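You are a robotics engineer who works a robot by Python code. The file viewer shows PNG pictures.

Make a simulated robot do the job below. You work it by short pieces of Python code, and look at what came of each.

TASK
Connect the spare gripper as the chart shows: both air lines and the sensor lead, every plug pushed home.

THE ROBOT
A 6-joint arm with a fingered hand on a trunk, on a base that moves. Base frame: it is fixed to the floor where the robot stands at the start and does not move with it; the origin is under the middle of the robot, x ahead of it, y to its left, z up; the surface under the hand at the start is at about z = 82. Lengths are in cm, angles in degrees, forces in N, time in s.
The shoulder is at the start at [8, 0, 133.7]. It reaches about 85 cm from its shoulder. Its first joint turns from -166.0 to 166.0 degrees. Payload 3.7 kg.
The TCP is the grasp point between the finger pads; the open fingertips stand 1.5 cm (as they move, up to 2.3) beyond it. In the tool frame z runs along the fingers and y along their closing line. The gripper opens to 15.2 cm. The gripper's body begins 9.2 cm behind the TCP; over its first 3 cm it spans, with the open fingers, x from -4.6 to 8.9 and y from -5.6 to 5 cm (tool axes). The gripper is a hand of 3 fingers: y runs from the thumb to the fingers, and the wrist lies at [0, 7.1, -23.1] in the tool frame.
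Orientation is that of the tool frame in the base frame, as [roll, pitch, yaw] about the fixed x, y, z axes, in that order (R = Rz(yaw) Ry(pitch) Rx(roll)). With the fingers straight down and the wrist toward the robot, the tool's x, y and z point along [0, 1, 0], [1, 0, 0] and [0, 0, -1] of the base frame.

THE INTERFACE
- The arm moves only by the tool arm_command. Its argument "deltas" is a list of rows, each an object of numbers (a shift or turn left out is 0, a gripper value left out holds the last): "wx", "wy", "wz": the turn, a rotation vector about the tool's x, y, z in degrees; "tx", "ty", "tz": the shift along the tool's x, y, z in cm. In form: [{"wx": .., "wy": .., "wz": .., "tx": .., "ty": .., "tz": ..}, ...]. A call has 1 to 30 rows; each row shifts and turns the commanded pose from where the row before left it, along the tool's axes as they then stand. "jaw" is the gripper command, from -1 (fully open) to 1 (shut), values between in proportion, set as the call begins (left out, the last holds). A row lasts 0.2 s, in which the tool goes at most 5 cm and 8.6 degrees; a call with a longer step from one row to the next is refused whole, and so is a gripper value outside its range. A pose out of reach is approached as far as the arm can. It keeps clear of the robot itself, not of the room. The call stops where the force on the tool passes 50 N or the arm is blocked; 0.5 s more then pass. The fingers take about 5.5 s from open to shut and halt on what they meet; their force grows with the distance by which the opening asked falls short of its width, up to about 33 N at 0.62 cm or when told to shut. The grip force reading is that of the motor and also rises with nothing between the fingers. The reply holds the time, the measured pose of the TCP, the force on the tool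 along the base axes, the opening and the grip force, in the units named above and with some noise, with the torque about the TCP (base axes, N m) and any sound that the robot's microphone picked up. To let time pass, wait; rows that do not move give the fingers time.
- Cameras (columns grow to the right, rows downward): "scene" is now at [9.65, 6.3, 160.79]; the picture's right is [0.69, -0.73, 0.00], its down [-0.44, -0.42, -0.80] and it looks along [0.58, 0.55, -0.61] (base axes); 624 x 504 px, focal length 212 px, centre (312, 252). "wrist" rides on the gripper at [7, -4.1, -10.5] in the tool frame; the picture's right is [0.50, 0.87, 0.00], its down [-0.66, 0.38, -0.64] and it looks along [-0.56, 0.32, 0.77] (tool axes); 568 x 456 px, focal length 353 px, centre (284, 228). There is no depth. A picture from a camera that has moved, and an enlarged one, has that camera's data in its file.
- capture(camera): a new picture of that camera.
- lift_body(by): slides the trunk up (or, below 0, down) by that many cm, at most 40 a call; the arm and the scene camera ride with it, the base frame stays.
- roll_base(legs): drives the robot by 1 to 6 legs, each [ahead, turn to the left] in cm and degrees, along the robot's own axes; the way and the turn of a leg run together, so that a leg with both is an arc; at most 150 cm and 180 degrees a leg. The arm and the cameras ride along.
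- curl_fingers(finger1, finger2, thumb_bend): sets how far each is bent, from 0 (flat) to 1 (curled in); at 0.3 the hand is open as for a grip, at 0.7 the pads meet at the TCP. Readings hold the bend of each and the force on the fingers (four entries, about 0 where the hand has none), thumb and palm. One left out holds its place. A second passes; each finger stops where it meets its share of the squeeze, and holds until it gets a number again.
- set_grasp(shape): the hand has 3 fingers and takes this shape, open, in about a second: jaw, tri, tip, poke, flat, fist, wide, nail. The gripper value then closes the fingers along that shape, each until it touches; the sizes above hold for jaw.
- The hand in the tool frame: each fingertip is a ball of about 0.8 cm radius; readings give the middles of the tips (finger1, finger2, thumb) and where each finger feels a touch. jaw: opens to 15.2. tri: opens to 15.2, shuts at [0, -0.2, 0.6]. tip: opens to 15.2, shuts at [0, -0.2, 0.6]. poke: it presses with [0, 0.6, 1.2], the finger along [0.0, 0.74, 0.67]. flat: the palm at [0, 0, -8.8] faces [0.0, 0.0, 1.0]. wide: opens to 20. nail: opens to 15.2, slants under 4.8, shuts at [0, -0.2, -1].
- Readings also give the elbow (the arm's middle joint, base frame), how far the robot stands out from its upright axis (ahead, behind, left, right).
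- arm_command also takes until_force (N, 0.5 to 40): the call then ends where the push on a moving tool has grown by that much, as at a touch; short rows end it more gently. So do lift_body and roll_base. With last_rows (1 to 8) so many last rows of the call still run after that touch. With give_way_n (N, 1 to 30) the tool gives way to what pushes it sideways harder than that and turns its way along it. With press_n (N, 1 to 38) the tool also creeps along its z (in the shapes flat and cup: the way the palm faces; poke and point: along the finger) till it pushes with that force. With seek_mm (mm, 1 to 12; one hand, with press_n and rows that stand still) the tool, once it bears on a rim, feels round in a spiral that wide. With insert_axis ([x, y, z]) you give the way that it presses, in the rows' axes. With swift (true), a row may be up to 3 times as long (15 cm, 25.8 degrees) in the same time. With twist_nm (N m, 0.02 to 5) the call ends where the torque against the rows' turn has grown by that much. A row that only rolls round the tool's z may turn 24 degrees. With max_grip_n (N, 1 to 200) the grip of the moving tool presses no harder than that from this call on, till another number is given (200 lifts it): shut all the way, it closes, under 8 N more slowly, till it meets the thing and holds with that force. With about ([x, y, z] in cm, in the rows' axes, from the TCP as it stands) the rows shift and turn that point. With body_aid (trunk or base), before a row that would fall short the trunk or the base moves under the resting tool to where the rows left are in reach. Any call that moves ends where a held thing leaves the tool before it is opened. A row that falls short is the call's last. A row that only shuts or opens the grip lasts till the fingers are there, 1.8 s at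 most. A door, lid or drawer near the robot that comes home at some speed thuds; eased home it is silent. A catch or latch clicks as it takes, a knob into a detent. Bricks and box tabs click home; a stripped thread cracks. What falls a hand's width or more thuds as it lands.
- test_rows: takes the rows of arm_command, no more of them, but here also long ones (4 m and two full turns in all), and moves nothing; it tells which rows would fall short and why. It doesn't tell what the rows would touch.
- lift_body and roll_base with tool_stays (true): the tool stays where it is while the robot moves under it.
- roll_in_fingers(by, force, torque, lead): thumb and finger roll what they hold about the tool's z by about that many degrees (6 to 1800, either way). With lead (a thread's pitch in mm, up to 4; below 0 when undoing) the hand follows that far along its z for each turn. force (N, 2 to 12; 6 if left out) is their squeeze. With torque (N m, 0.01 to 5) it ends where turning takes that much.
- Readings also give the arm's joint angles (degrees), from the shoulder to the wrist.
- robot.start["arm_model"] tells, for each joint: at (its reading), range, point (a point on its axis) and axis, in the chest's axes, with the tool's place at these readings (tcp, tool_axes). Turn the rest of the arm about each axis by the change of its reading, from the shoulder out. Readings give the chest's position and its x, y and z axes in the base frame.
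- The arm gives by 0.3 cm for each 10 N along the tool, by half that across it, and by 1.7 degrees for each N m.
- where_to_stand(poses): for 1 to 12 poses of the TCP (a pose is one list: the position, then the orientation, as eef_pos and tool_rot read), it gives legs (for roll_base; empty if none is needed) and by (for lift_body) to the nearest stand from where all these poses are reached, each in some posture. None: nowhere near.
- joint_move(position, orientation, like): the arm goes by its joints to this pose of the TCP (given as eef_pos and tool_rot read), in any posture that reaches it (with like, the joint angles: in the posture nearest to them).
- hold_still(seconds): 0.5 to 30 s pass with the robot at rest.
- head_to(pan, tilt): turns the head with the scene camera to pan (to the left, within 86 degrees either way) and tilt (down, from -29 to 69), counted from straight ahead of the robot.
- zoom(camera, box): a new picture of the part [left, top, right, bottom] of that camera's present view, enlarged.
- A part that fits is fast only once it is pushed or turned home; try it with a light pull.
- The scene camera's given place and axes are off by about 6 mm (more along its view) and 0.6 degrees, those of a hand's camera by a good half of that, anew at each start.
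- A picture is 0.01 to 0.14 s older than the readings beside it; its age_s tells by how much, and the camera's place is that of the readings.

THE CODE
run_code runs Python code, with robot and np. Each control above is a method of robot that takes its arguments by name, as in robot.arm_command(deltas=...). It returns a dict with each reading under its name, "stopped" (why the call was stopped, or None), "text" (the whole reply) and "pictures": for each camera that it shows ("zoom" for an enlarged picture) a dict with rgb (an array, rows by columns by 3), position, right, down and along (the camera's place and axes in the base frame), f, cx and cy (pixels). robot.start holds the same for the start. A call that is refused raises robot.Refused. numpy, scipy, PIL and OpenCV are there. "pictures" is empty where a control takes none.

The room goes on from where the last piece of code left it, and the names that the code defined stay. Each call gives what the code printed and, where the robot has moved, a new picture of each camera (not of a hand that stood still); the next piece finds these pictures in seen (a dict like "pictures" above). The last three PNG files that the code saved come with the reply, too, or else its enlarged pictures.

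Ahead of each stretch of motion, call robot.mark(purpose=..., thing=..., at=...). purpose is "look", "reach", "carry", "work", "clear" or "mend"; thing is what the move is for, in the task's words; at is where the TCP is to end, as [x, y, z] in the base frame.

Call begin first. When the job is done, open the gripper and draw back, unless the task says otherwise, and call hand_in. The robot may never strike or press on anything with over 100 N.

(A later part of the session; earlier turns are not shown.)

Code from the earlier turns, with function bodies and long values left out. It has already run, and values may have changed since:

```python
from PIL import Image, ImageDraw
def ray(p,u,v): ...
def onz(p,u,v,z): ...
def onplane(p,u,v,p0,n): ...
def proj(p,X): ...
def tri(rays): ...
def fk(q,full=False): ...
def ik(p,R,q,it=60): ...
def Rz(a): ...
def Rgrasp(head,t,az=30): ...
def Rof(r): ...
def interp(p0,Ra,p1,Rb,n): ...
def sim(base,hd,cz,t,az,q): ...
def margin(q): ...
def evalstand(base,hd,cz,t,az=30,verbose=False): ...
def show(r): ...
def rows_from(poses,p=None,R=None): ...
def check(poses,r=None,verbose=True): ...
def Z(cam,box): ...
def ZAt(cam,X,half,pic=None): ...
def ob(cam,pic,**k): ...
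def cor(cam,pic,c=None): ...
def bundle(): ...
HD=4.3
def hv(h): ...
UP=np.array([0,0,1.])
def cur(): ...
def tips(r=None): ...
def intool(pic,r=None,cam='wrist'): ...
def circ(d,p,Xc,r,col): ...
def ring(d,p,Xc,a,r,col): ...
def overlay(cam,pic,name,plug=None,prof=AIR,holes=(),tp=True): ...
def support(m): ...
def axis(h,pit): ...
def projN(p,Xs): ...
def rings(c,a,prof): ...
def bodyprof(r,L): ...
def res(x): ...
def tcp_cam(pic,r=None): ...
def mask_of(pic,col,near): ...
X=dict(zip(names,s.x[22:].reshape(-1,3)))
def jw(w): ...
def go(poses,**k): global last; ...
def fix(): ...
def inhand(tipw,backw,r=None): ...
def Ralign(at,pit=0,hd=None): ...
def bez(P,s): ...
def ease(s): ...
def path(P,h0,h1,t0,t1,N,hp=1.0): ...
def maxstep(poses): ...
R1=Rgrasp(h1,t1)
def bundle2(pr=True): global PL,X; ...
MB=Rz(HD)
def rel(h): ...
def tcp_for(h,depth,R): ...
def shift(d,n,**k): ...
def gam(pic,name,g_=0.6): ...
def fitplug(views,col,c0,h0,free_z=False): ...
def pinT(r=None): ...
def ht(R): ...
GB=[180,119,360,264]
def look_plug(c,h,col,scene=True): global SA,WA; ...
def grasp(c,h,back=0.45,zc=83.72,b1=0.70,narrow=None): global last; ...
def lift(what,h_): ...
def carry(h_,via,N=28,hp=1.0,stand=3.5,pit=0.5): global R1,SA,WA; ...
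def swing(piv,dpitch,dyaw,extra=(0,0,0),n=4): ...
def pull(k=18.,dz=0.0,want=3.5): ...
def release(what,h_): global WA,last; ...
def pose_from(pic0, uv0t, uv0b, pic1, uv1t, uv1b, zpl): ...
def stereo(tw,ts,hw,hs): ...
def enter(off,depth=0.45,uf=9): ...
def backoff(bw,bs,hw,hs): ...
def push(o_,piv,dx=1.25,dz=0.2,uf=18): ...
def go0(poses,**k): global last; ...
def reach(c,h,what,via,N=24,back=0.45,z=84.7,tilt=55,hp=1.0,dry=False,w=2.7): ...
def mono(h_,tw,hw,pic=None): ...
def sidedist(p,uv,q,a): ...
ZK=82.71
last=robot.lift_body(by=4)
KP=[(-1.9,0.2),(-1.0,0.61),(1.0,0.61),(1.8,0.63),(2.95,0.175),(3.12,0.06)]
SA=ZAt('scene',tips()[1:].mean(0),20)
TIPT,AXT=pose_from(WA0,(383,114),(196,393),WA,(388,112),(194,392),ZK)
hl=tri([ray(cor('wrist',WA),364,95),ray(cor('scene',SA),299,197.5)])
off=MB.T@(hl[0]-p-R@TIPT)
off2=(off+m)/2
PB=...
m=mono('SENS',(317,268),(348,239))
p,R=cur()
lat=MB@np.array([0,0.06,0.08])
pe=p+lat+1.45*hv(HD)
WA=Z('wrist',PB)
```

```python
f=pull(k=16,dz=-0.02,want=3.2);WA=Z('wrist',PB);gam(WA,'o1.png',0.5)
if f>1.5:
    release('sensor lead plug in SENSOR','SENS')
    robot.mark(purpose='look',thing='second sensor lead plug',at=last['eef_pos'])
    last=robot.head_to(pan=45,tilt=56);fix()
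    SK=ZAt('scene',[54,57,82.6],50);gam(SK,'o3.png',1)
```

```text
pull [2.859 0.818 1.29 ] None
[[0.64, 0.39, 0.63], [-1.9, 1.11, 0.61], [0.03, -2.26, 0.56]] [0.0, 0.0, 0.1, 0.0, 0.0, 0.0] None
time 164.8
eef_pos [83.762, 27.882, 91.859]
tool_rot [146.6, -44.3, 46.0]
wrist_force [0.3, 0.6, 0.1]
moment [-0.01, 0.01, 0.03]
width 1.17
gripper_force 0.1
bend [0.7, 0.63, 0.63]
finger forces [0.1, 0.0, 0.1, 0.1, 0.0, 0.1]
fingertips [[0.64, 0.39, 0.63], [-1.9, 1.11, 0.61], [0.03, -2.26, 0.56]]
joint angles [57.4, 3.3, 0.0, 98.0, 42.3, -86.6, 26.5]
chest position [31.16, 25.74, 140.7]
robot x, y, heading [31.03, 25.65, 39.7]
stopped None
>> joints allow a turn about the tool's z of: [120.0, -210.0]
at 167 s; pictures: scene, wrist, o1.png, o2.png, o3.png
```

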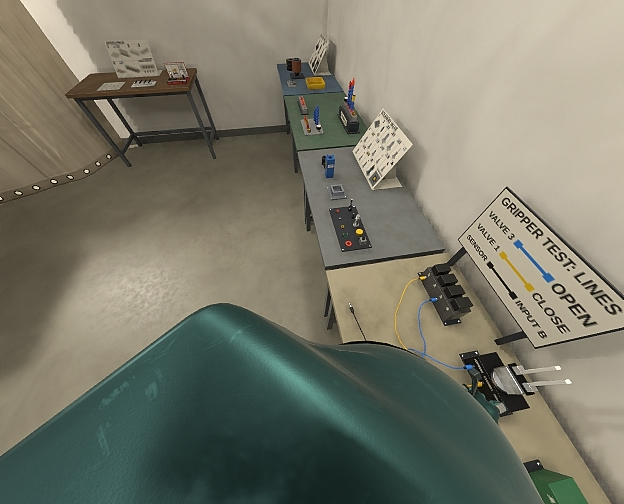

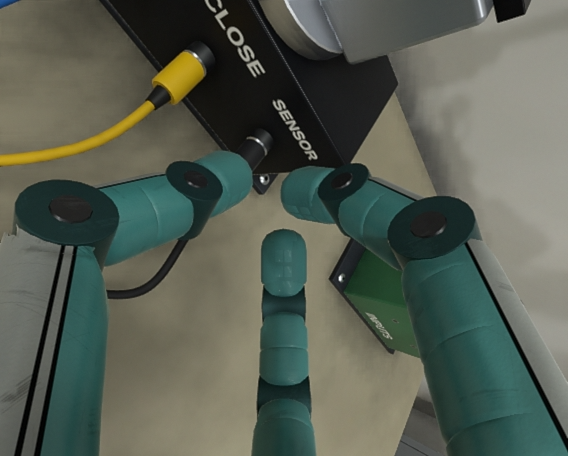

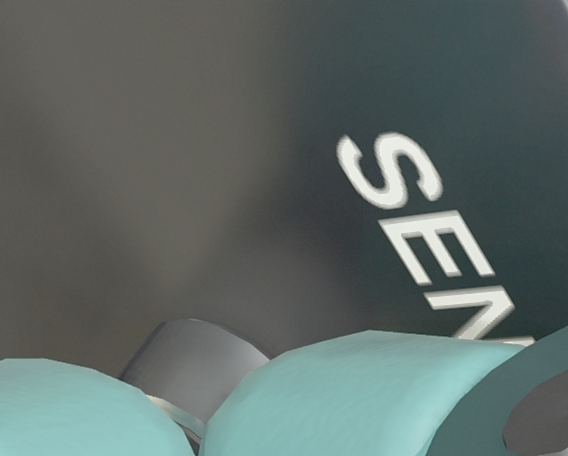

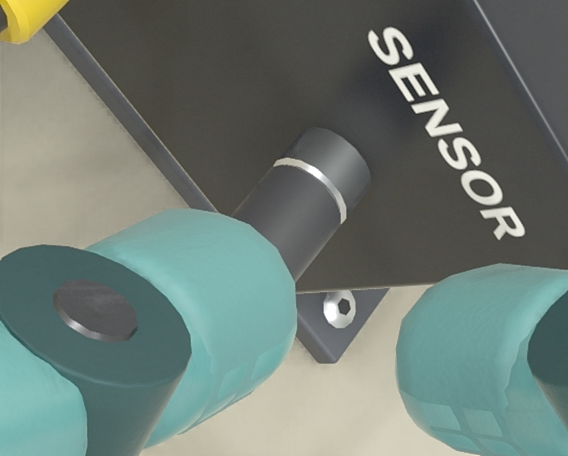

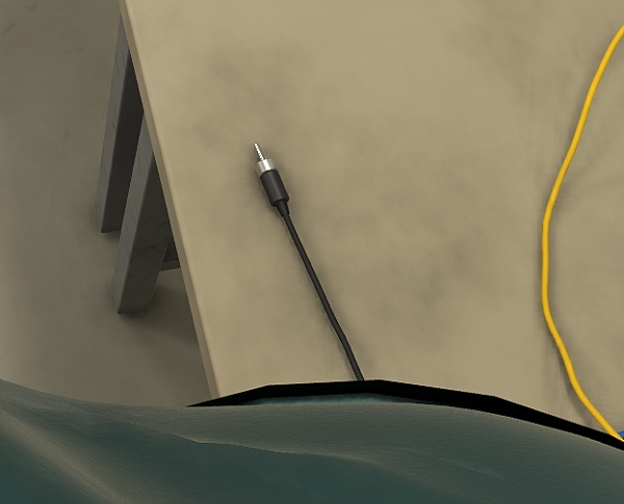

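```python
cs=cor('scene',SK);a_=onz(cs,286,216,ZK);b_=onz(cs,256.5,145,ZK);h=np.degrees(np.arctan2(*(b_-a_)[1::-1]));c=(a_+b_)/2-0.54*hv(h);print(c,h,np.linalg.norm(b_-a_))
SK2=ZAt('scene',c,16);overlay('scene',SK2,'o2.png',(c,hv(h)),KP,tp=False)
reach(c,h,'second sensor lead plug',[(68,42,94)],N=25,z=84.8,dry=True,hp=0.9)
C_=np.array(last['chest position']);RC=np.array(last['chest axes']).T
for dz in (0,-3,-6):
    print(dz,ik(RC.T@(tcp_for('B',1.9,R1)-C_-UP*dz),RC.T@R1,[83,41,0,46,40,-97,0]))
```

```text
[52.942 61.863 82.71 ] 101.18178089511247 4.8856504930111795
(np.float64(4.783689793818116), np.float64(2.895190226876819)) every row is in reach
fingertips at the last pose, as now bent (base frame): [[52.6, 62.2, 85.0], [54.7, 61.5, 83.4], [51.0, 60.7, 83.5]]
[82.726 28.845 91.959] [ 57.   2. 100.  43. -88.  25.] 0.0
[81.465 30.005 92.109] [ 57.   0. 102.  43. -90.  24.] 0.0
[80.023 31.362 92.259] [ 56.  -2. 105.  43. -92.  23.] 0.0
[78.423 32.901 92.398] [ 55.  -4. 107.  44. -94.  21.] 0.0
[76.691 34.607 92.516] [ 54.  -6. 110.  44. -95.  20.] 0.0
[74.856 36.457 92.604] [ 53.  -8. 112.  45. -97.  18.] 0.0
[72.945 38.427 92.654] [ 51. -11. 114.  45. -98.  17.] 0.0
[70.991 40.487 92.659] [ 49. -13. 116.  45. -99.  15.] 0.0
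[69.025 42.605 92.614] [ 46. -15. 117.  45. -99.  14.] 0.0
[67.077 44.745 92.516] [  42.  -16.  118.   45. -100.   13.] 0.0
[65.178 46.869 92.362] [ 38. -18. 119.  45. -99.  12.] 0.0
[63.359 48.942 92.152] [ 34. -18. 119.  45. -99.  11.] 0.0
[61.645 50.926 91.889] [ 29. -19. 118.  45. -99.  10.] 0.0
[60.061 52.788 91.576] [ 25. -18. 118.  45. -99.  10.] 0.0
[58.626 54.499 91.217] [ 21. -18. 116.  45. -99.   9.] 0.0
[57.355 56.034 90.819] [ 17. -17. 115.  46. -99.   7.] 0.0
[56.258 57.374 90.389] [  15.  -15.  112.   46. -100.    5.] 0.0
[55.338 58.51  89.937] [  12.  -14.  110.   45. -101.    3.] 0.0
[54.594 59.437 89.471] [  11.  -12.  108.   45. -102.    1.] 0.0
[54.017 60.162 89.002] [  10.  -10.  105.   45. -104.   -2.] 0.0
[53.595 60.697 88.541] [   9.   -8.  102.   44. -106.   -5.] 0.0
[53.308 61.062 88.099] [   8.   -6.   99.   44. -107.   -9.] 0.0
[53.136 61.284 87.688] [   8.   -4.   96.   43. -109.  -12.] 0.0
[53.051 61.392 87.318] [   8.   -3.   94.   42. -110.  -15.] 0.0
[53.029 61.421 87.   ] [   8.   -1.   91.   41. -112.  -18.] 0.0
[53.029 61.421 86.2  ] [   8.   -1.   89.   40. -110.  -20.] 0.0
[53.029 61.421 85.5  ] [   8.   -0.   87.   40. -109.  -21.] 0.0
[53.029 61.421 85.05 ] [   8.   -0.   86.   40. -108.  -21.] 0.01
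[53.029 61.421 84.8  ] [   8.   -0.   85.   40. -108.  -22.] 0.0
0 (array([ 82.943,  43.751,   0.   ,  23.082,  44.   , -79.201, -15.752]), np.float64(0.5916294807206383))
-3 (array([ 82.978,  40.715,   0.   ,  35.502,  43.687, -86.203,  -9.443]), np.float64(0.00023337254884367862))
-6 (array([ 82.977,  37.699,   0.   ,  48.215,  43.652, -93.224,  -2.751]), np.float64(0.0017802565324970426))
at 167 s; pictures: scene, wrist, o2.png
```

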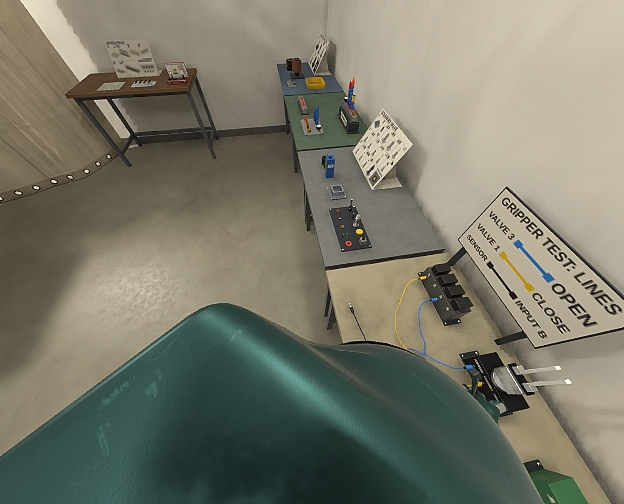

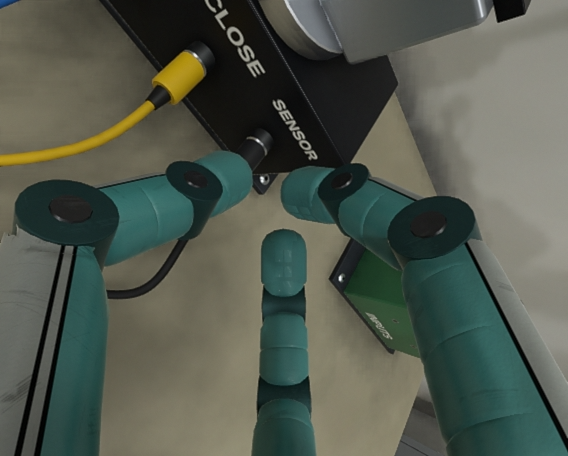

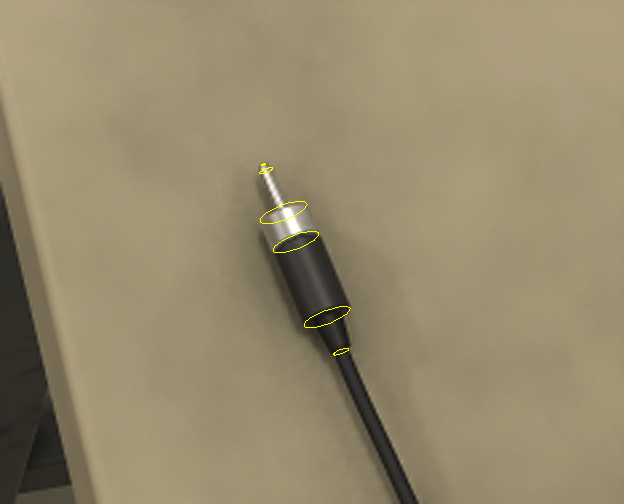

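```python
if reach(c,h,'second sensor lead plug',[(68,42,94)],N=25,z=84.8,hp=0.9):
    WA=Z('wrist',GB);overlay('wrist',WA,'o1.png',(c,hv(h)),KP);gam(WA,'o3.png',0.7)
```

```text
(np.float64(4.783689793818116), np.float64(2.895190226876819)) every row is in reach
fingertips at the last pose, as now bent (base frame): [[52.6, 62.2, 85.0], [54.7, 61.5, 83.4], [51.0, 60.7, 83.5]]
time 173.0
eef_pos [52.83, 61.188, 84.628]
tool_rot [144.8, -45.4, 145.9]
wrist_force [0.4, 0.2, 0.3]
moment [-0.01, -0.02, -0.02]
width 2.72
gripper_force 0.0
bend [0.63, 0.63, 0.63]
finger forces [0.0, 0.0, 0.1, 0.1, 0.1, 0.1]
fingertips [[1.91, 1.09, 0.61], [-1.9, 1.11, 0.61], [0.03, -2.26, 0.56]]
joint angles [8.2, -0.5, 0.0, 85.5, 39.9, -108.1, -21.8]
chest position [31.18, 25.74, 140.7]
robot x, y, heading [31.03, 25.64, 39.7]
stopped None
>> joints allow a turn about the tool's z of: [190.0, -140.0]
[[52.493 62.917 86.079]
 [54.724 61.426 83.374]
 [50.92  60.641 83.413]]
at 173 s; pictures: scene, wrist, o1.png, o3.png
```

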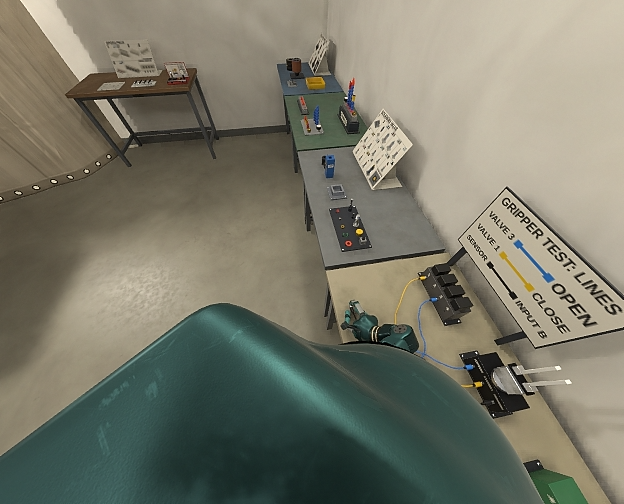

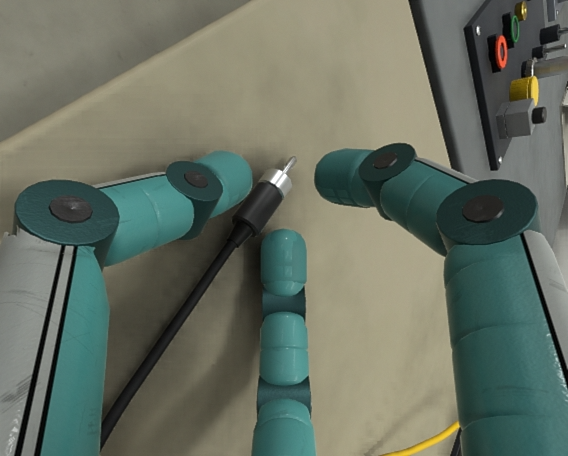

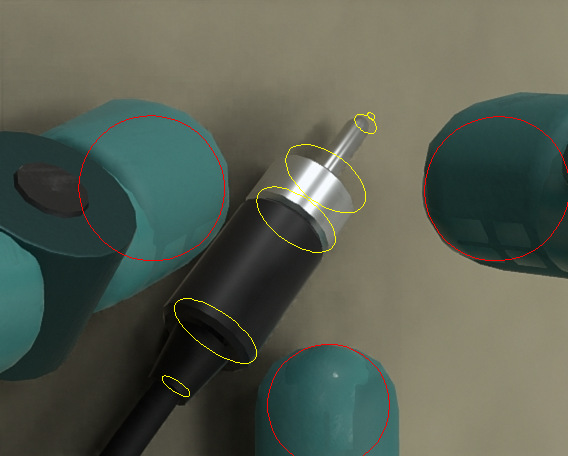

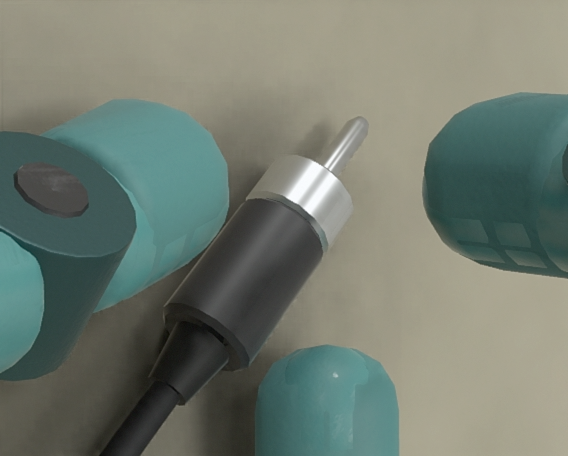

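```python
cw=cor('wrist',WA);a_=onz(cw,167,394,ZK);b_=onz(cw,355,129,ZK);h2=np.degrees(np.arctan2(*(b_-a_)[1::-1]));c2=a_+1.85*hv(h2);print(c2,h2,np.linalg.norm(b_-a_),Rz(h2).T@(c2-cur()[0]))
grasp(c2,h2,zc=83.62,narrow=2.2,b1=0.705)
WA0=Z('wrist',GB);gam(WA0,'o1.png',0.7);print(last['raw'])
ff=last['finger forces']
if ff[1]>20 and ff[4]>20 and ff[0]<3:
    robot.mark(purpose='carry',thing='second sensor lead plug to input B',at=[float(x) for x in X['B']-6.8*hv(HD)+UP*1.2])
    p,R=cur();go([(p+UP*z,R) for z in (0.4,1.0,1.7,2.4,3.0)]);show(last)
WA=Z('wrist',GB);gam(WA,'o2.png',0.7)
```

```text
[52.921 61.65  82.71 ] 101.78900804745665 4.789300316954584 [ 0.434 -0.183 -1.918]
down [-0.2, 0.0, 3.6] [0.0, 1.5, 0.1, 0.0, 1.9, 0.1] [82.758 82.742] [ 0.251  0.123 -1.2  ]
shut [-0.5, 0.8, 6.95] [30.0, 29.7, 0.0, 0.1, 30.7, 0.0] [[0.0, -0.01, -0.14], [-0.97, 0.57, 0.45], [0.0, -1.13, 0.39]]
time 176.3
eef_pos [53.111, 61.188, 83.944]
tool_rot [144.4, -45.4, 146.3]
wrist_force [-0.7, 1.2, 8.1]
moment [-0.02, 0.02, 0.0]
width 0.17
gripper_force 34.0
bend [0.7, 0.69, 0.67]
finger forces [0.0, 33.8, 0.0, 0.0, 33.1, 0.0]
fingertips [[0.83, 0.48, 0.62], [-0.97, 0.57, 0.45], [-0.02, -1.02, 0.29]]
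joint angles [8.3, 0.5, 0.0, 82.6, 39.5, -106.7, -23.4]
chest position [31.06, 25.54, 140.61]
robot x, y, heading [31.03, 25.64, 39.7]
stopped None
>> mean force: [-0.71, 1.52, 8.15]
>> touch: [-, [-0.98, 0.08, 0.82], [-0.33, -0.83, 0.59]]
[[52.91  62.225 84.377]
 [54.06  61.427 83.229]
 [52.265 60.958 83.347]]
[53.01, 61.33, 83.93]
time 177.7
eef_pos [53.078, 61.208, 86.549]
tool_rot [144.8, -45.3, 146.1]
wrist_force [0.9, -0.4, -0.2]
moment [0.02, -0.01, 0.04]
width 0.12
gripper_force 30.5
bend [0.7, 0.69, 0.67]
finger forces [0.0, 30.6, 0.1, 0.0, 30.2, 0.0]
fingertips [[0.85, 0.36, 0.56], [-0.97, 0.57, 0.45], [-0.02, -1.02, 0.29]]
joint angles [8.4, -0.5, 0.0, 90.0, 40.8, -111.7, -18.9]
chest position [31.12, 25.65, 140.65]
robot x, y, heading [31.03, 25.64, 39.7]
stopped None
>> touch: [-, [-1.04, 0.11, 0.77], [-0.45, -0.84, 0.69]]
>> joints allow a turn about the tool's z of: [190.0, -140.0]
at 178 s; pictures: scene, wrist, o1.png, o2.png
```

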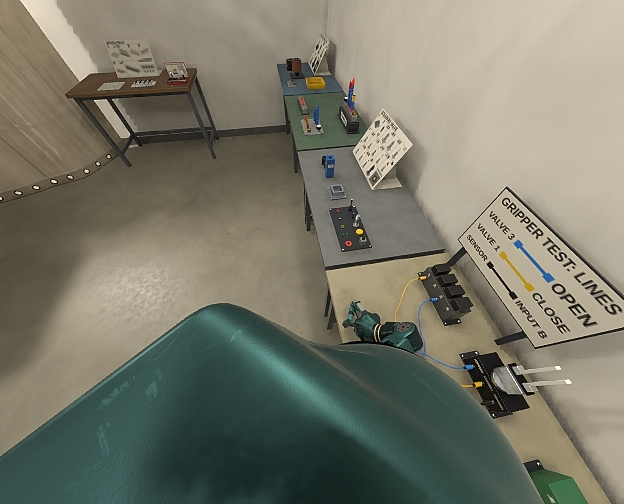

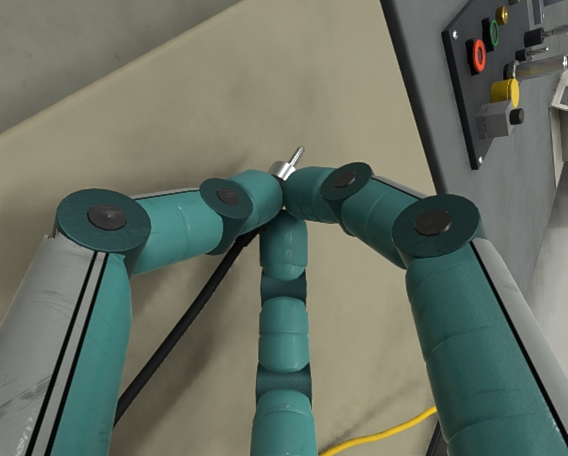

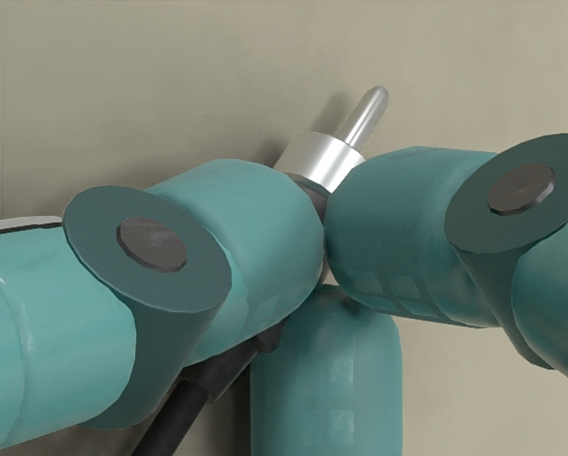

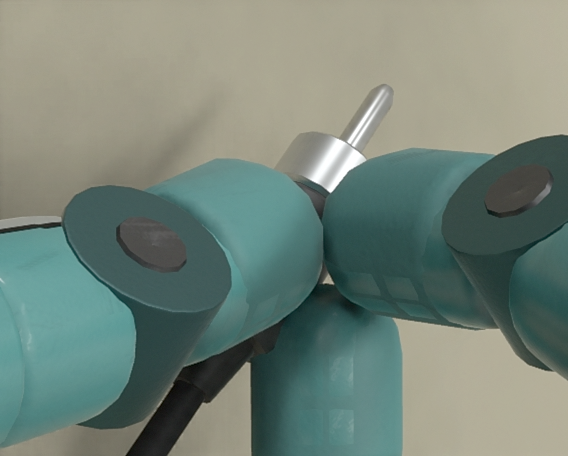

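```python
TIPT,AXT=pose_from(WA0,(375,99),(197,390),WA,(380,97),(193,391),ZK);print(TIPT,AXT,Ralign(AXT))
h1,t1=Ralign(AXT,pit=-0.5);R1=Rgrasp(h1,t1);pe=tcp_for('B',-3.5,R1)+UP*5.5
p,R=cur();h0,t0=ht(R)
poses=path([p,(58,52,89),(70,26,88),(77,6,91),pe],h0,h1,t0,t1,30,2.4)
check(poses);print(maxstep(poses),robot.test_rows(deltas=rows_from(poses))['text'])
```

```text
len 4.772703083616563
len 4.820241179815592 [52.074 64.44  85.359]
[1.05  0.214 3.443] [0.553 0.228 0.801] [-0.242 53.49 ]
[53.452 60.501 86.722] [  10.   -3.   93.   41. -110.  -17.] 0.0
[53.924 59.592 86.907] [  12.   -6.   96.   42. -108.  -14.] 0.0
[54.5   58.462 87.099] [  14.   -8.   99.   43. -106.  -11.] 0.0
[55.185 57.092 87.291] [  17.  -11.  102.   44. -105.   -9.] 0.0
[55.982 55.471 87.479] [  20.  -14.  105.   44. -103.   -7.] 0.0
[56.891 53.596 87.659] [  25.  -17.  108.   44. -101.   -5.] 0.0
[57.907 51.468 87.832] [  30.  -19.  110.   44. -100.   -4.] 0.0
[59.024 49.101 87.997] [  36.  -21.  111.   44. -100.   -4.] 0.0
[60.23  46.513 88.158] [  43.  -22.  112.   44. -100.   -5.] 0.0
[61.514 43.731 88.318] [  50.  -22.  113.   44. -102.   -5.] 0.0
[62.862 40.79  88.48 ] [  57.  -22.  113.   44. -103.   -6.] 0.0
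[64.257 37.728 88.65 ] [  63.  -20.  113.   44. -104.   -6.] 0.0
[65.683 34.589 88.831] [  69.  -18.  112.   44. -106.   -6.] 0.0
[67.124 31.421 89.027] [  74.  -16.  110.   44. -107.   -5.] 0.0
[68.565 28.269 89.242] [  77.  -13.  108.   44. -107.   -4.] 0.0
[69.99  25.181 89.477] [  80.   -9.  106.   44. -108.   -3.] 0.0
[71.386 22.202 89.732] [  83.   -6.  103.   45. -108.   -2.] 0.0
[72.743 19.372 90.007] [  84.   -2.  100.   45. -107.   -1.] 0.0
[74.052 16.728 90.3  ] [  86.    1.   97.   45. -107.    0.] 0.0
[75.304 14.299 90.607] [  87.    5.   93.   45. -106.    1.] 0.0
[76.495 12.107 90.923] [  88.    8.   90.   45. -106.    1.] 0.0
[77.619 10.168 91.244] [  88.   11.   86.   45. -105.    2.] 0.0
[78.675  8.49  91.564] [  88.   14.   83.   45. -104.    2.] 0.0
[79.66   7.07  91.876] [  89.   17.   79.   44. -103.    2.] 0.0
[80.572  5.901 92.176] [  89.   20.   76.   44. -103.    2.] 0.0
[81.409  4.968 92.458] [  88.   22.   73.   44. -102.    1.] 0.0
[82.169  4.249 92.717] [  88.   24.   71.   44. -101.    1.] 0.0
[82.849  3.717 92.95 ] [  88.   25.   69.   44. -101.    1.] 0.0
[83.446  3.344 93.153] [  88.   27.   67.   44. -100.    1.] 0.0
[83.956  3.097 93.324] [  87.   28.   65.   44. -100.    1.] 0.01
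(np.float64(6.328073699670638), np.float64(3.486541133020071)) every row is in reach
fingertips at the last pose, as now bent (base frame): [[85.1, 3.4, 93.9], [84.1, 2.3, 92.8], [84.0, 4.2, 93.0]]
at 178 s; pictures: scene, wrist
```

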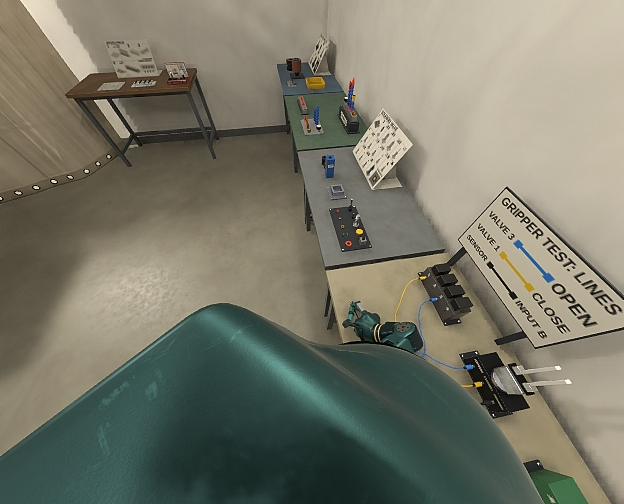

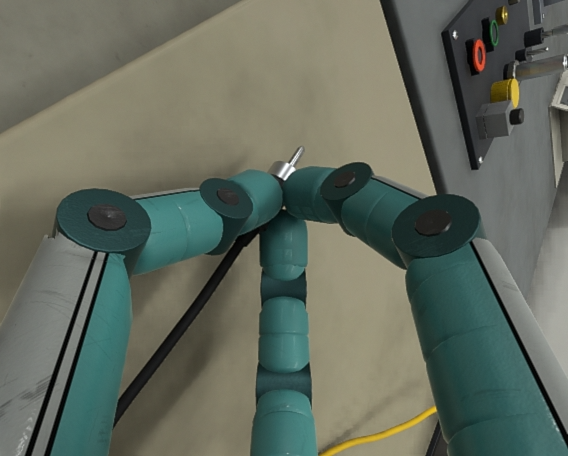

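```python
go(poses);print(last['stopped'],last['wrist_force'],last['finger forces'],last.get('heard'))
WH=last['wpic']
if last['stopped'] is None:
    last=robot.lift_body(by=-5.5);fix()
    robot.mark(purpose='look',thing='input B',at=last['eef_pos'])
    last=robot.head_to(pan=-40,tilt=56);fix();show(last);print(rel('B'),last['raw'])
    WA=Z('wrist',[250,80,390,192]);SA=ZAt('scene',X['B']-3*hv(HD),22);gam(WA,'o1.png',0.6);gam(SA,'o2.png',0.8);gam(WH,'o3.png',0.8)
```

```text
None [0.5, 0.4, -0.1] [0.1, 30.4, 0.0, 0.1, 29.9, 0.0] None
time 187.4
eef_pos [84.031, 3.33, 88.01]
tool_rot [146.2, -43.7, 44.0]
wrist_force [0.2, -0.2, 0.0]
moment [-0.01, 0.0, 0.0]
width 0.11
gripper_force 29.8
bend [0.7, 0.69, 0.67]
finger forces [0.0, 30.4, 0.1, 0.0, 29.9, 0.1]
fingertips [[0.85, 0.36, 0.56], [-0.97, 0.57, 0.45], [-0.02, -1.02, 0.29]]
joint angles [87.4, 27.5, 0.0, 66.0, 44.0, -100.0, 1.1]
chest position [31.17, 25.63, 135.26]
robot x, y, heading [31.03, 25.64, 39.7]
stopped None
>> touch: [-, [-0.98, 0.17, 0.78], [-0.34, -0.78, 0.71]]
[ 3.406 -0.238 -0.19 ] [83.98, 3.4, 88.04]
at 187 s; pictures: scene, wrist, o1.png, o2.png, o3.png
```

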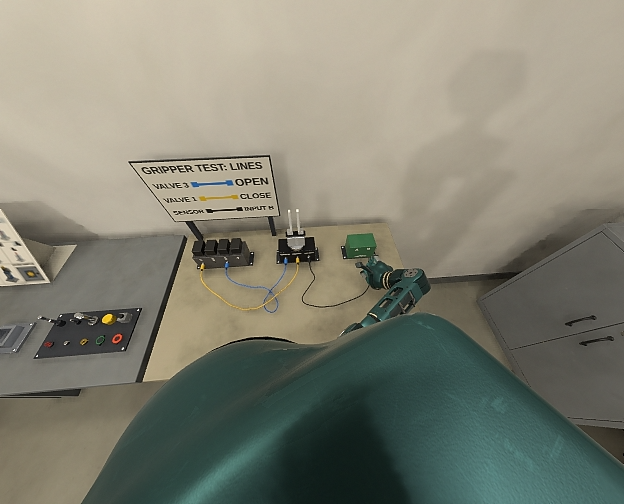

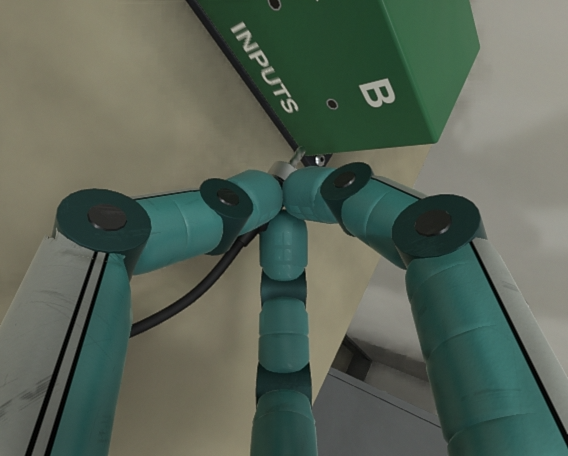

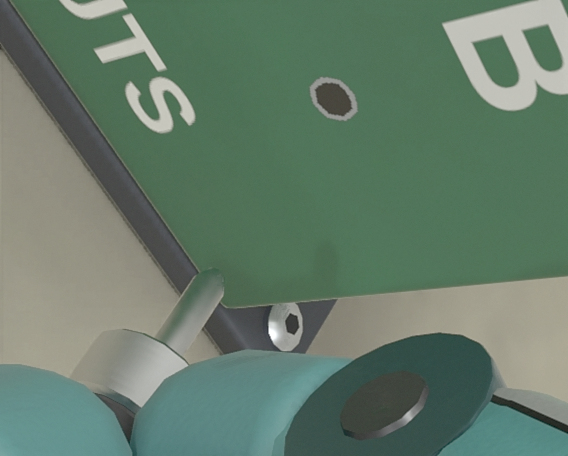

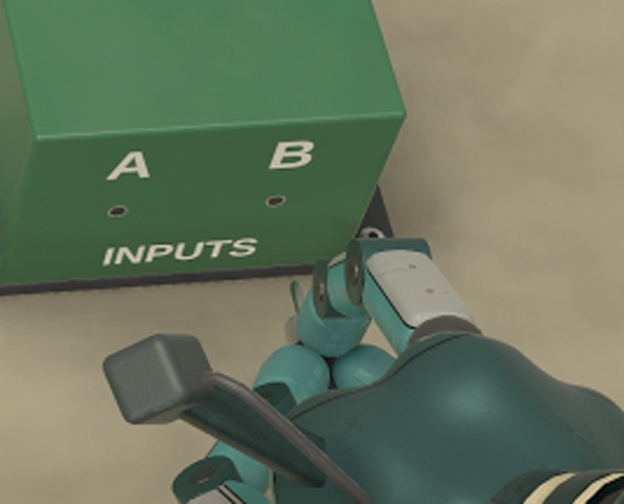

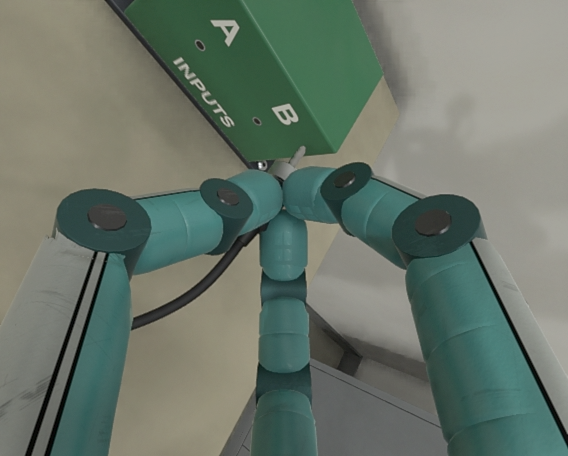

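```python
ob('wrist',WA,B=(334,99));ob('scene',SA,B=(275.5,201.5),A=(118,211.7));ob('wrist',WH,B=(257.3,121.3),A=(199.8,45.3))
bundle2(False);print(X['B'],X['A'],rel('B'))
m=mono('B',(208,282),(334,99));print(m)
if np.abs(rel('B')-m).max()<0.25:
    robot.mark(purpose='work',thing='sensor lead plug into input B',at=[float(x) for x in tcp_for('B',1.15,R1)])
    shift(m-np.array([0.6,0,0]),6,until_force=4);show(last);print(rel('B'),last['raw'])
    WA=Z('wrist',PB);gam(WA,'o1.png',0.7)
```

```text
[90.719  3.651 86.551] [90.379  8.457 86.544] [ 3.314 -0.265 -0.202]
[ 3.251 -0.268 -0.258]
time 189.1
eef_pos [86.773, 3.328, 87.708]
tool_rot [146.3, -43.8, 44.0]
wrist_force [-0.5, 0.1, -0.2]
moment [0.02, -0.02, 0.02]
width 0.11
gripper_force 30.9
bend [0.7, 0.69, 0.67]
finger forces [0.1, 30.4, 0.0, 0.0, 29.9, 0.0]
fingertips [[0.85, 0.36, 0.56], [-0.97, 0.57, 0.45], [-0.02, -1.02, 0.29]]
joint angles [84.9, 31.7, 0.0, 58.0, 43.8, -95.6, 0.2]
chest position [31.18, 25.63, 135.26]
robot x, y, heading [31.03, 25.64, 39.7]
stopped None
>> touch: [-, [-1.01, 0.1, 0.78], [-0.41, -0.77, 0.78]]
>> joints allow a turn about the tool's z of: [160.0, -170.0]
[ 0.579 -0.065  0.098] [86.7, 3.2, 87.75]
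at 189 s; pictures: scene, wrist, o1.png
```

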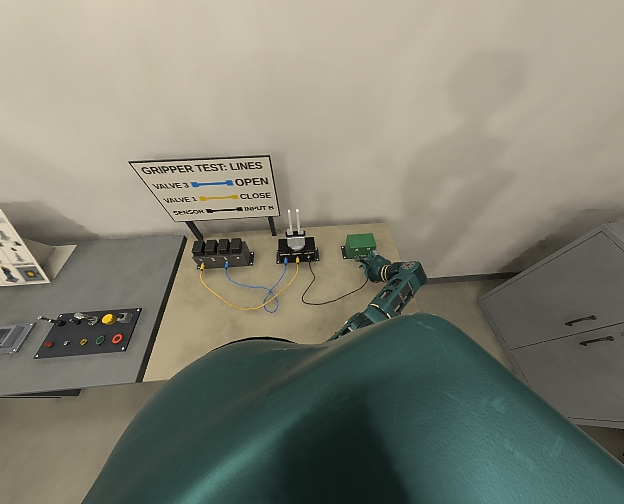

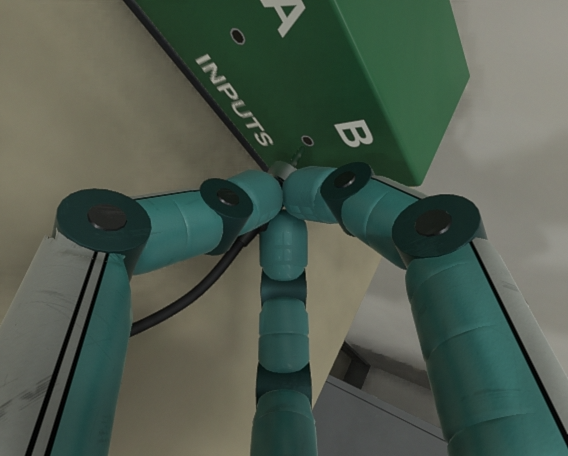

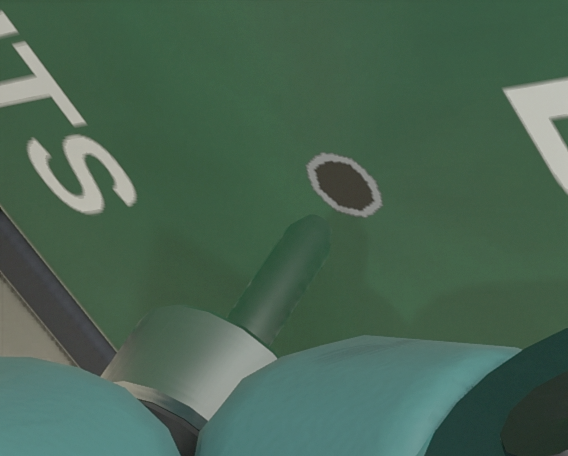

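```python
m=mono('B',(307,238),(344.5,185));print(m)
if np.abs(m[1:]).max()<0.2:
    enter(m*np.array([1,0.8,0.8]),depth=0.5,uf=7);print(rel('B'),last['raw'])
    WA=Z('wrist',PB);gam(WA,'o1.png',0.7);WG=Z('wrist',GB);gam(WG,'o3.png')
```

```text
[ 0.536 -0.009  0.022]
time 190.7
eef_pos [87.636, 3.411, 87.717]
tool_rot [146.4, -43.7, 43.8]
wrist_force [-3.2, -1.5, -0.9]
moment [0.0, 0.06, 0.03]
width 0.13
gripper_force 30.3
bend [0.7, 0.69, 0.67]
finger forces [0.1, 30.1, 0.0, 0.1, 30.3, 0.0]
fingertips [[0.85, 0.36, 0.56], [-0.97, 0.57, 0.45], [-0.02, -1.02, 0.29]]
joint angles [84.1, 33.3, 0.0, 55.3, 43.7, -94.3, 0.1]
chest position [31.11, 25.58, 135.23]
robot x, y, heading [31.03, 25.64, 39.7]
stopped None
>> mean force: [-3.73, 0.39, -0.42]
>> touch: [-, [-1.01, 0.06, 0.77], [-0.4, -0.83, 0.73]]
>> joints allow a turn about the tool's z of: [160.0, -170.0]
[-0.285 -0.075  0.096] [87.59, 3.34, 87.84]
at 191 s; pictures: scene, wrist, o1.png, o3.png
```

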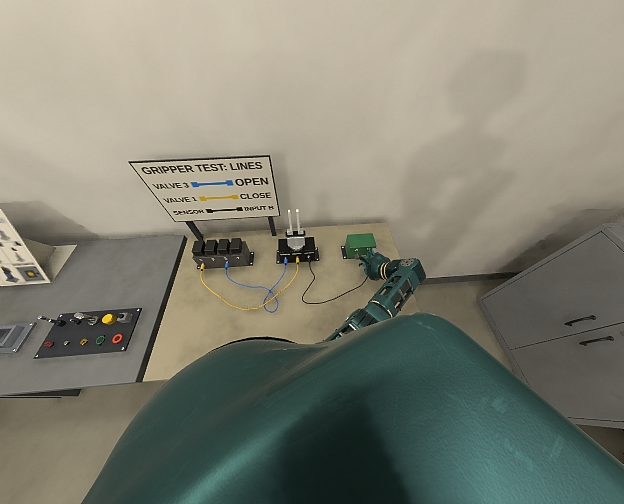

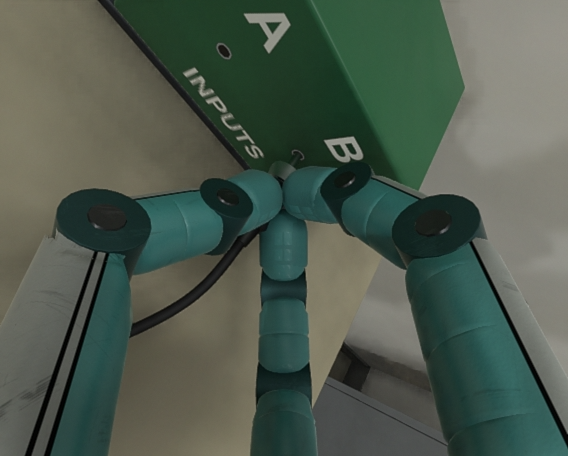

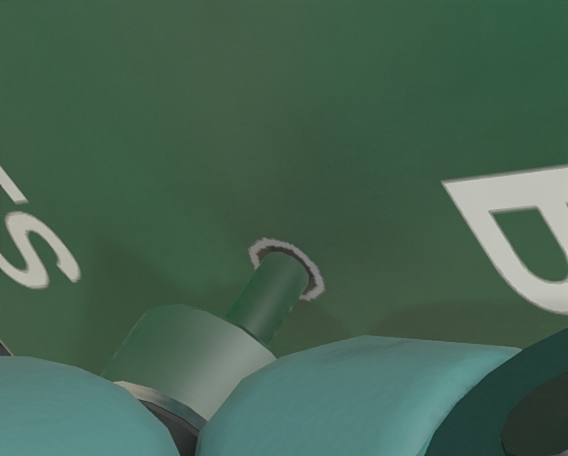

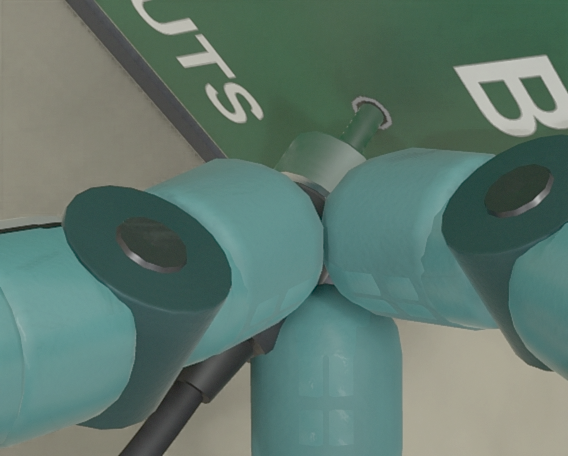

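```python
p,R=cur();pe=p+MB@np.array([1.45,0,0.06])
go(interp(p,R,pe,R,9)+[(pe,R)]*2,until_force=16);show(last);print(ht(cur()[1]),rel('B'))
WA=Z('wrist',PB);gam(WA,'o1.png',0.7)
```

```text
time 193.1
eef_pos [88.695, 3.423, 87.799]
tool_rot [147.0, -43.5, 43.5]
wrist_force [-10.3, 1.0, -1.6]
moment [-0.02, 0.16, 0.02]
width 0.13
gripper_force 30.7
bend [0.7, 0.69, 0.67]
finger forces [0.1, 29.6, 0.1, 0.0, 31.9, 0.0]
fingertips [[0.85, 0.36, 0.56], [-0.97, 0.57, 0.45], [-0.02, -1.02, 0.29]]
joint angles [83.1, 35.5, 0.0, 51.3, 43.5, -92.7, 0.0]
chest position [30.94, 25.63, 135.23]
robot x, y, heading [31.03, 25.64, 39.7]
stopped None
>> mean force: [-10.55, 1.08, -1.02]
>> touch: [-, [-1.03, 0.06, 0.78], [-0.35, -0.77, 0.78]]
>> joints allow a turn about the tool's z of: [160.0, -170.0]
>> heard: snap
(np.float64(0.16761149573611037), np.float64(52.52969759465933)) [-1.332 -0.019  0.039]
at 193 s; pictures: scene, wrist, o1.png
```

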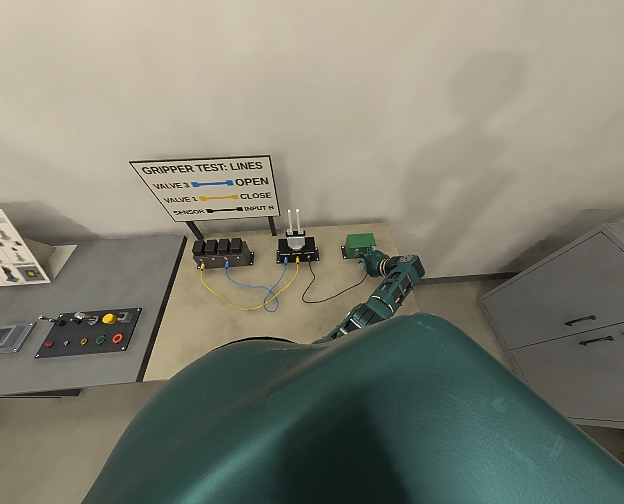

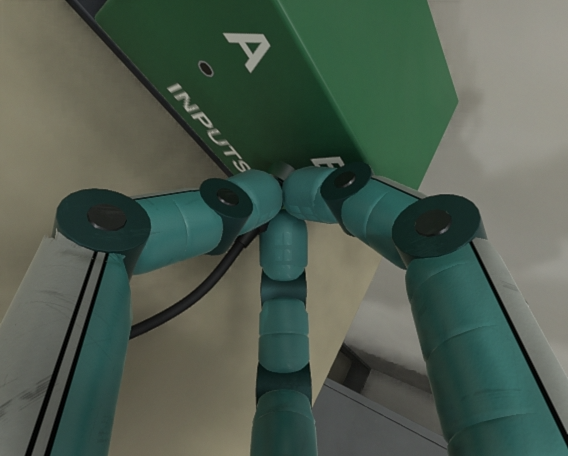

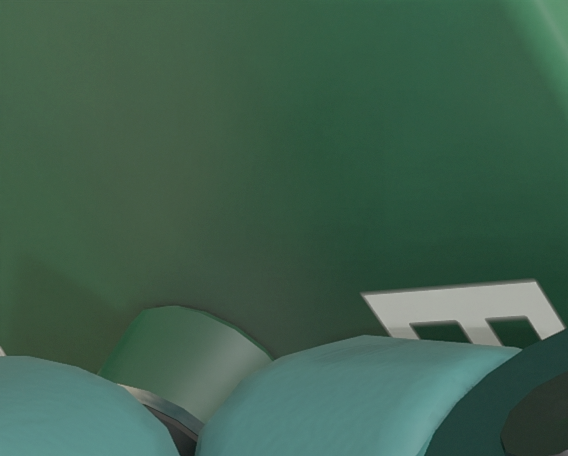

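```python
f=pull(k=16,dz=-0.06,want=3.2)
if f>1.5:
    release('sensor lead plug in input B','B')
    p,R=cur();h0,t0=ht(R);pe=np.array([76,-4,99.])
    poses=path([p,p+np.array([-5,-1,5]),pe],h0,-25,t0,62,18)
    t=robot.test_rows(deltas=rows_from(poses))['text'];print(t,check(poses,verbose=False))
    if t.startswith('every'):
        robot.mark(purpose='clear',thing='hand from the connected lines',at=[float(x) for x in pe])
        go(poses,jaw=-1);show(last)
    a=ZAt('scene',[86,65,86],32);b=ZAt('scene',[88,33,86],24);c_=ZAt('scene',[90,6,86],22)
    Image.fromarray(np.hstack([np.clip(255*(np.array(x['rgb'])/255.)**0.75,0,255).astype('uint8') for x in (a,b,c_)])).save('final.png')
    gam(Z('scene',[120,145,400,370]),'all.png',1)
```

```text
pull [ 2.593  1.67  -0.34 ] None
[[0.7, 0.38, 0.54], [-1.91, 1.12, 0.64], [-0.02, -2.24, 0.69]] [0.0, 0.0, 0.1, 0.0, 0.0, 0.0] None
time 196.9
eef_pos [85.581, 3.068, 91.714]
tool_rot [146.0, -43.7, 44.0]
wrist_force [0.7, -0.1, 0.6]
moment [0.02, -0.01, -0.01]
width 1.17
gripper_force 0.1
bend [0.7, 0.63, 0.63]
finger forces [0.0, 0.0, 0.0, 0.0, 0.0, 0.0]
fingertips [[0.7, 0.38, 0.54], [-1.91, 1.12, 0.64], [-0.02, -2.24, 0.69]]
joint angles [86.2, 29.6, 0.0, 70.5, 45.0, -103.9, 6.7]
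chest position [31.03, 25.6, 135.3]
robot x, y, heading [31.03, 25.65, 39.7]
stopped None
>> joints allow a turn about the tool's z of: [150.0, -180.0]
every row is in reach
fingertips at the last pose, as now bent (base frame): [[76.8, -4.3, 99.5], [75.1, -5.7, 97.9], [76.8, -2.2, 97.9]] [  98.731   16.327    0.     102.213   50.484 -101.553   24.963]
time 200.8
eef_pos [75.952, -3.81, 99.186]
tool_rot [136.8, -50.0, 26.1]
wrist_force [0.2, 0.1, -0.3]
moment [-0.02, 0.01, 0.0]
width 15.11
gripper_force 0.1
bend [0.3, 0.3, 0.31]
finger forces [0.0, 0.1, 0.0, 0.0, 0.0, 0.0]
fingertips [[7.24, 4.22, 0.6], [-7.33, 4.22, 0.62], [-0.02, -8.42, 0.65]]
joint angles [99.1, 16.3, 0.0, 102.5, 50.9, -102.1, 25.0]
chest position [31.01, 25.62, 135.3]
robot x, y, heading [31.03, 25.64, 39.7]
stopped None
>> joints allow a turn about the tool's z of: [140.0, -200.0]
at 201 s; pictures: scene, wrist, o2.png, final.png, all.png
```

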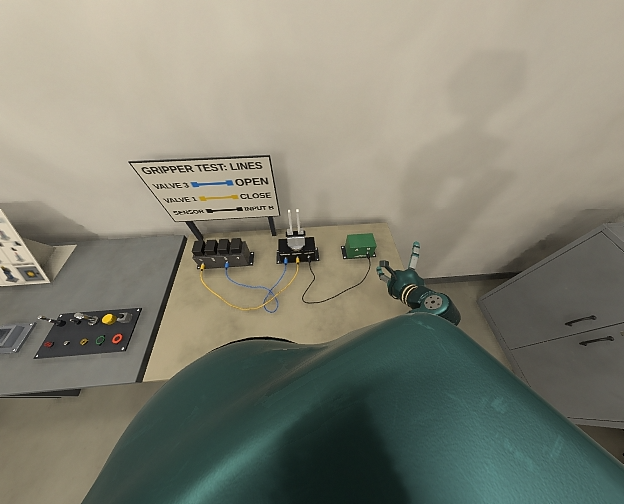

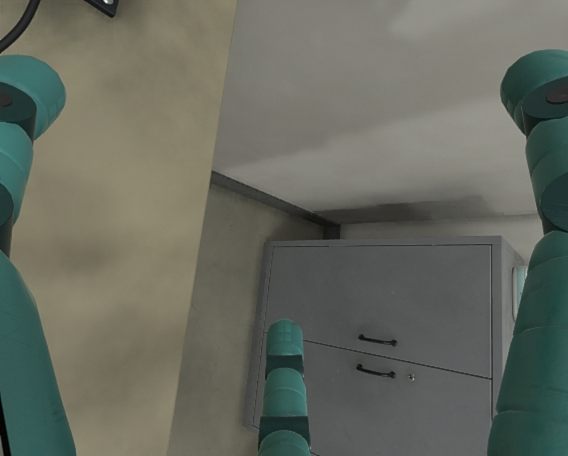

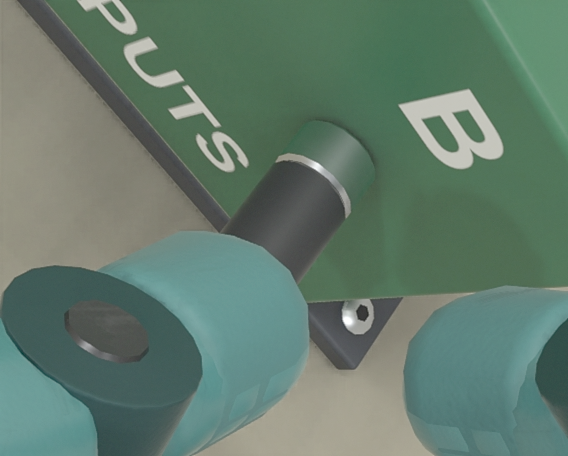

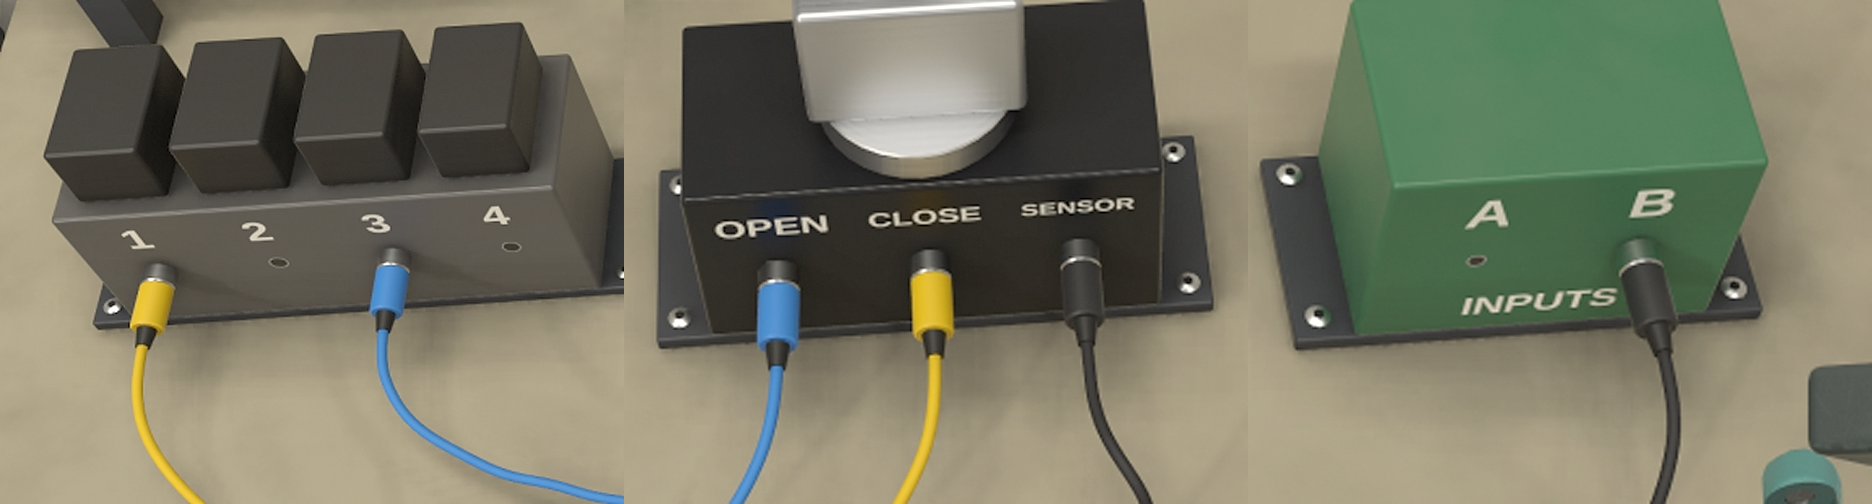

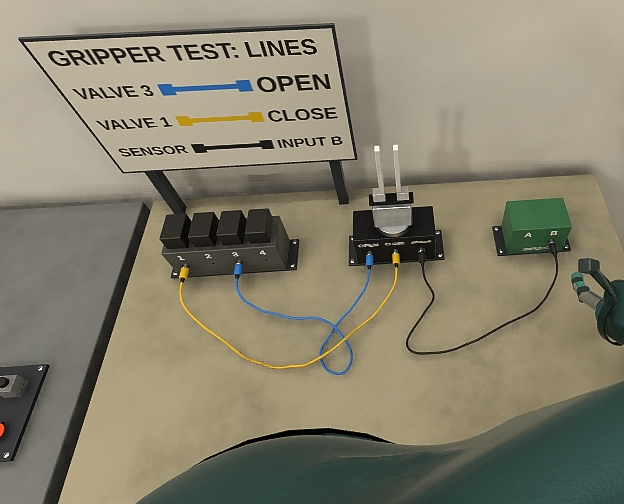

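Request:
hand_in()

```text
Handed in.
```

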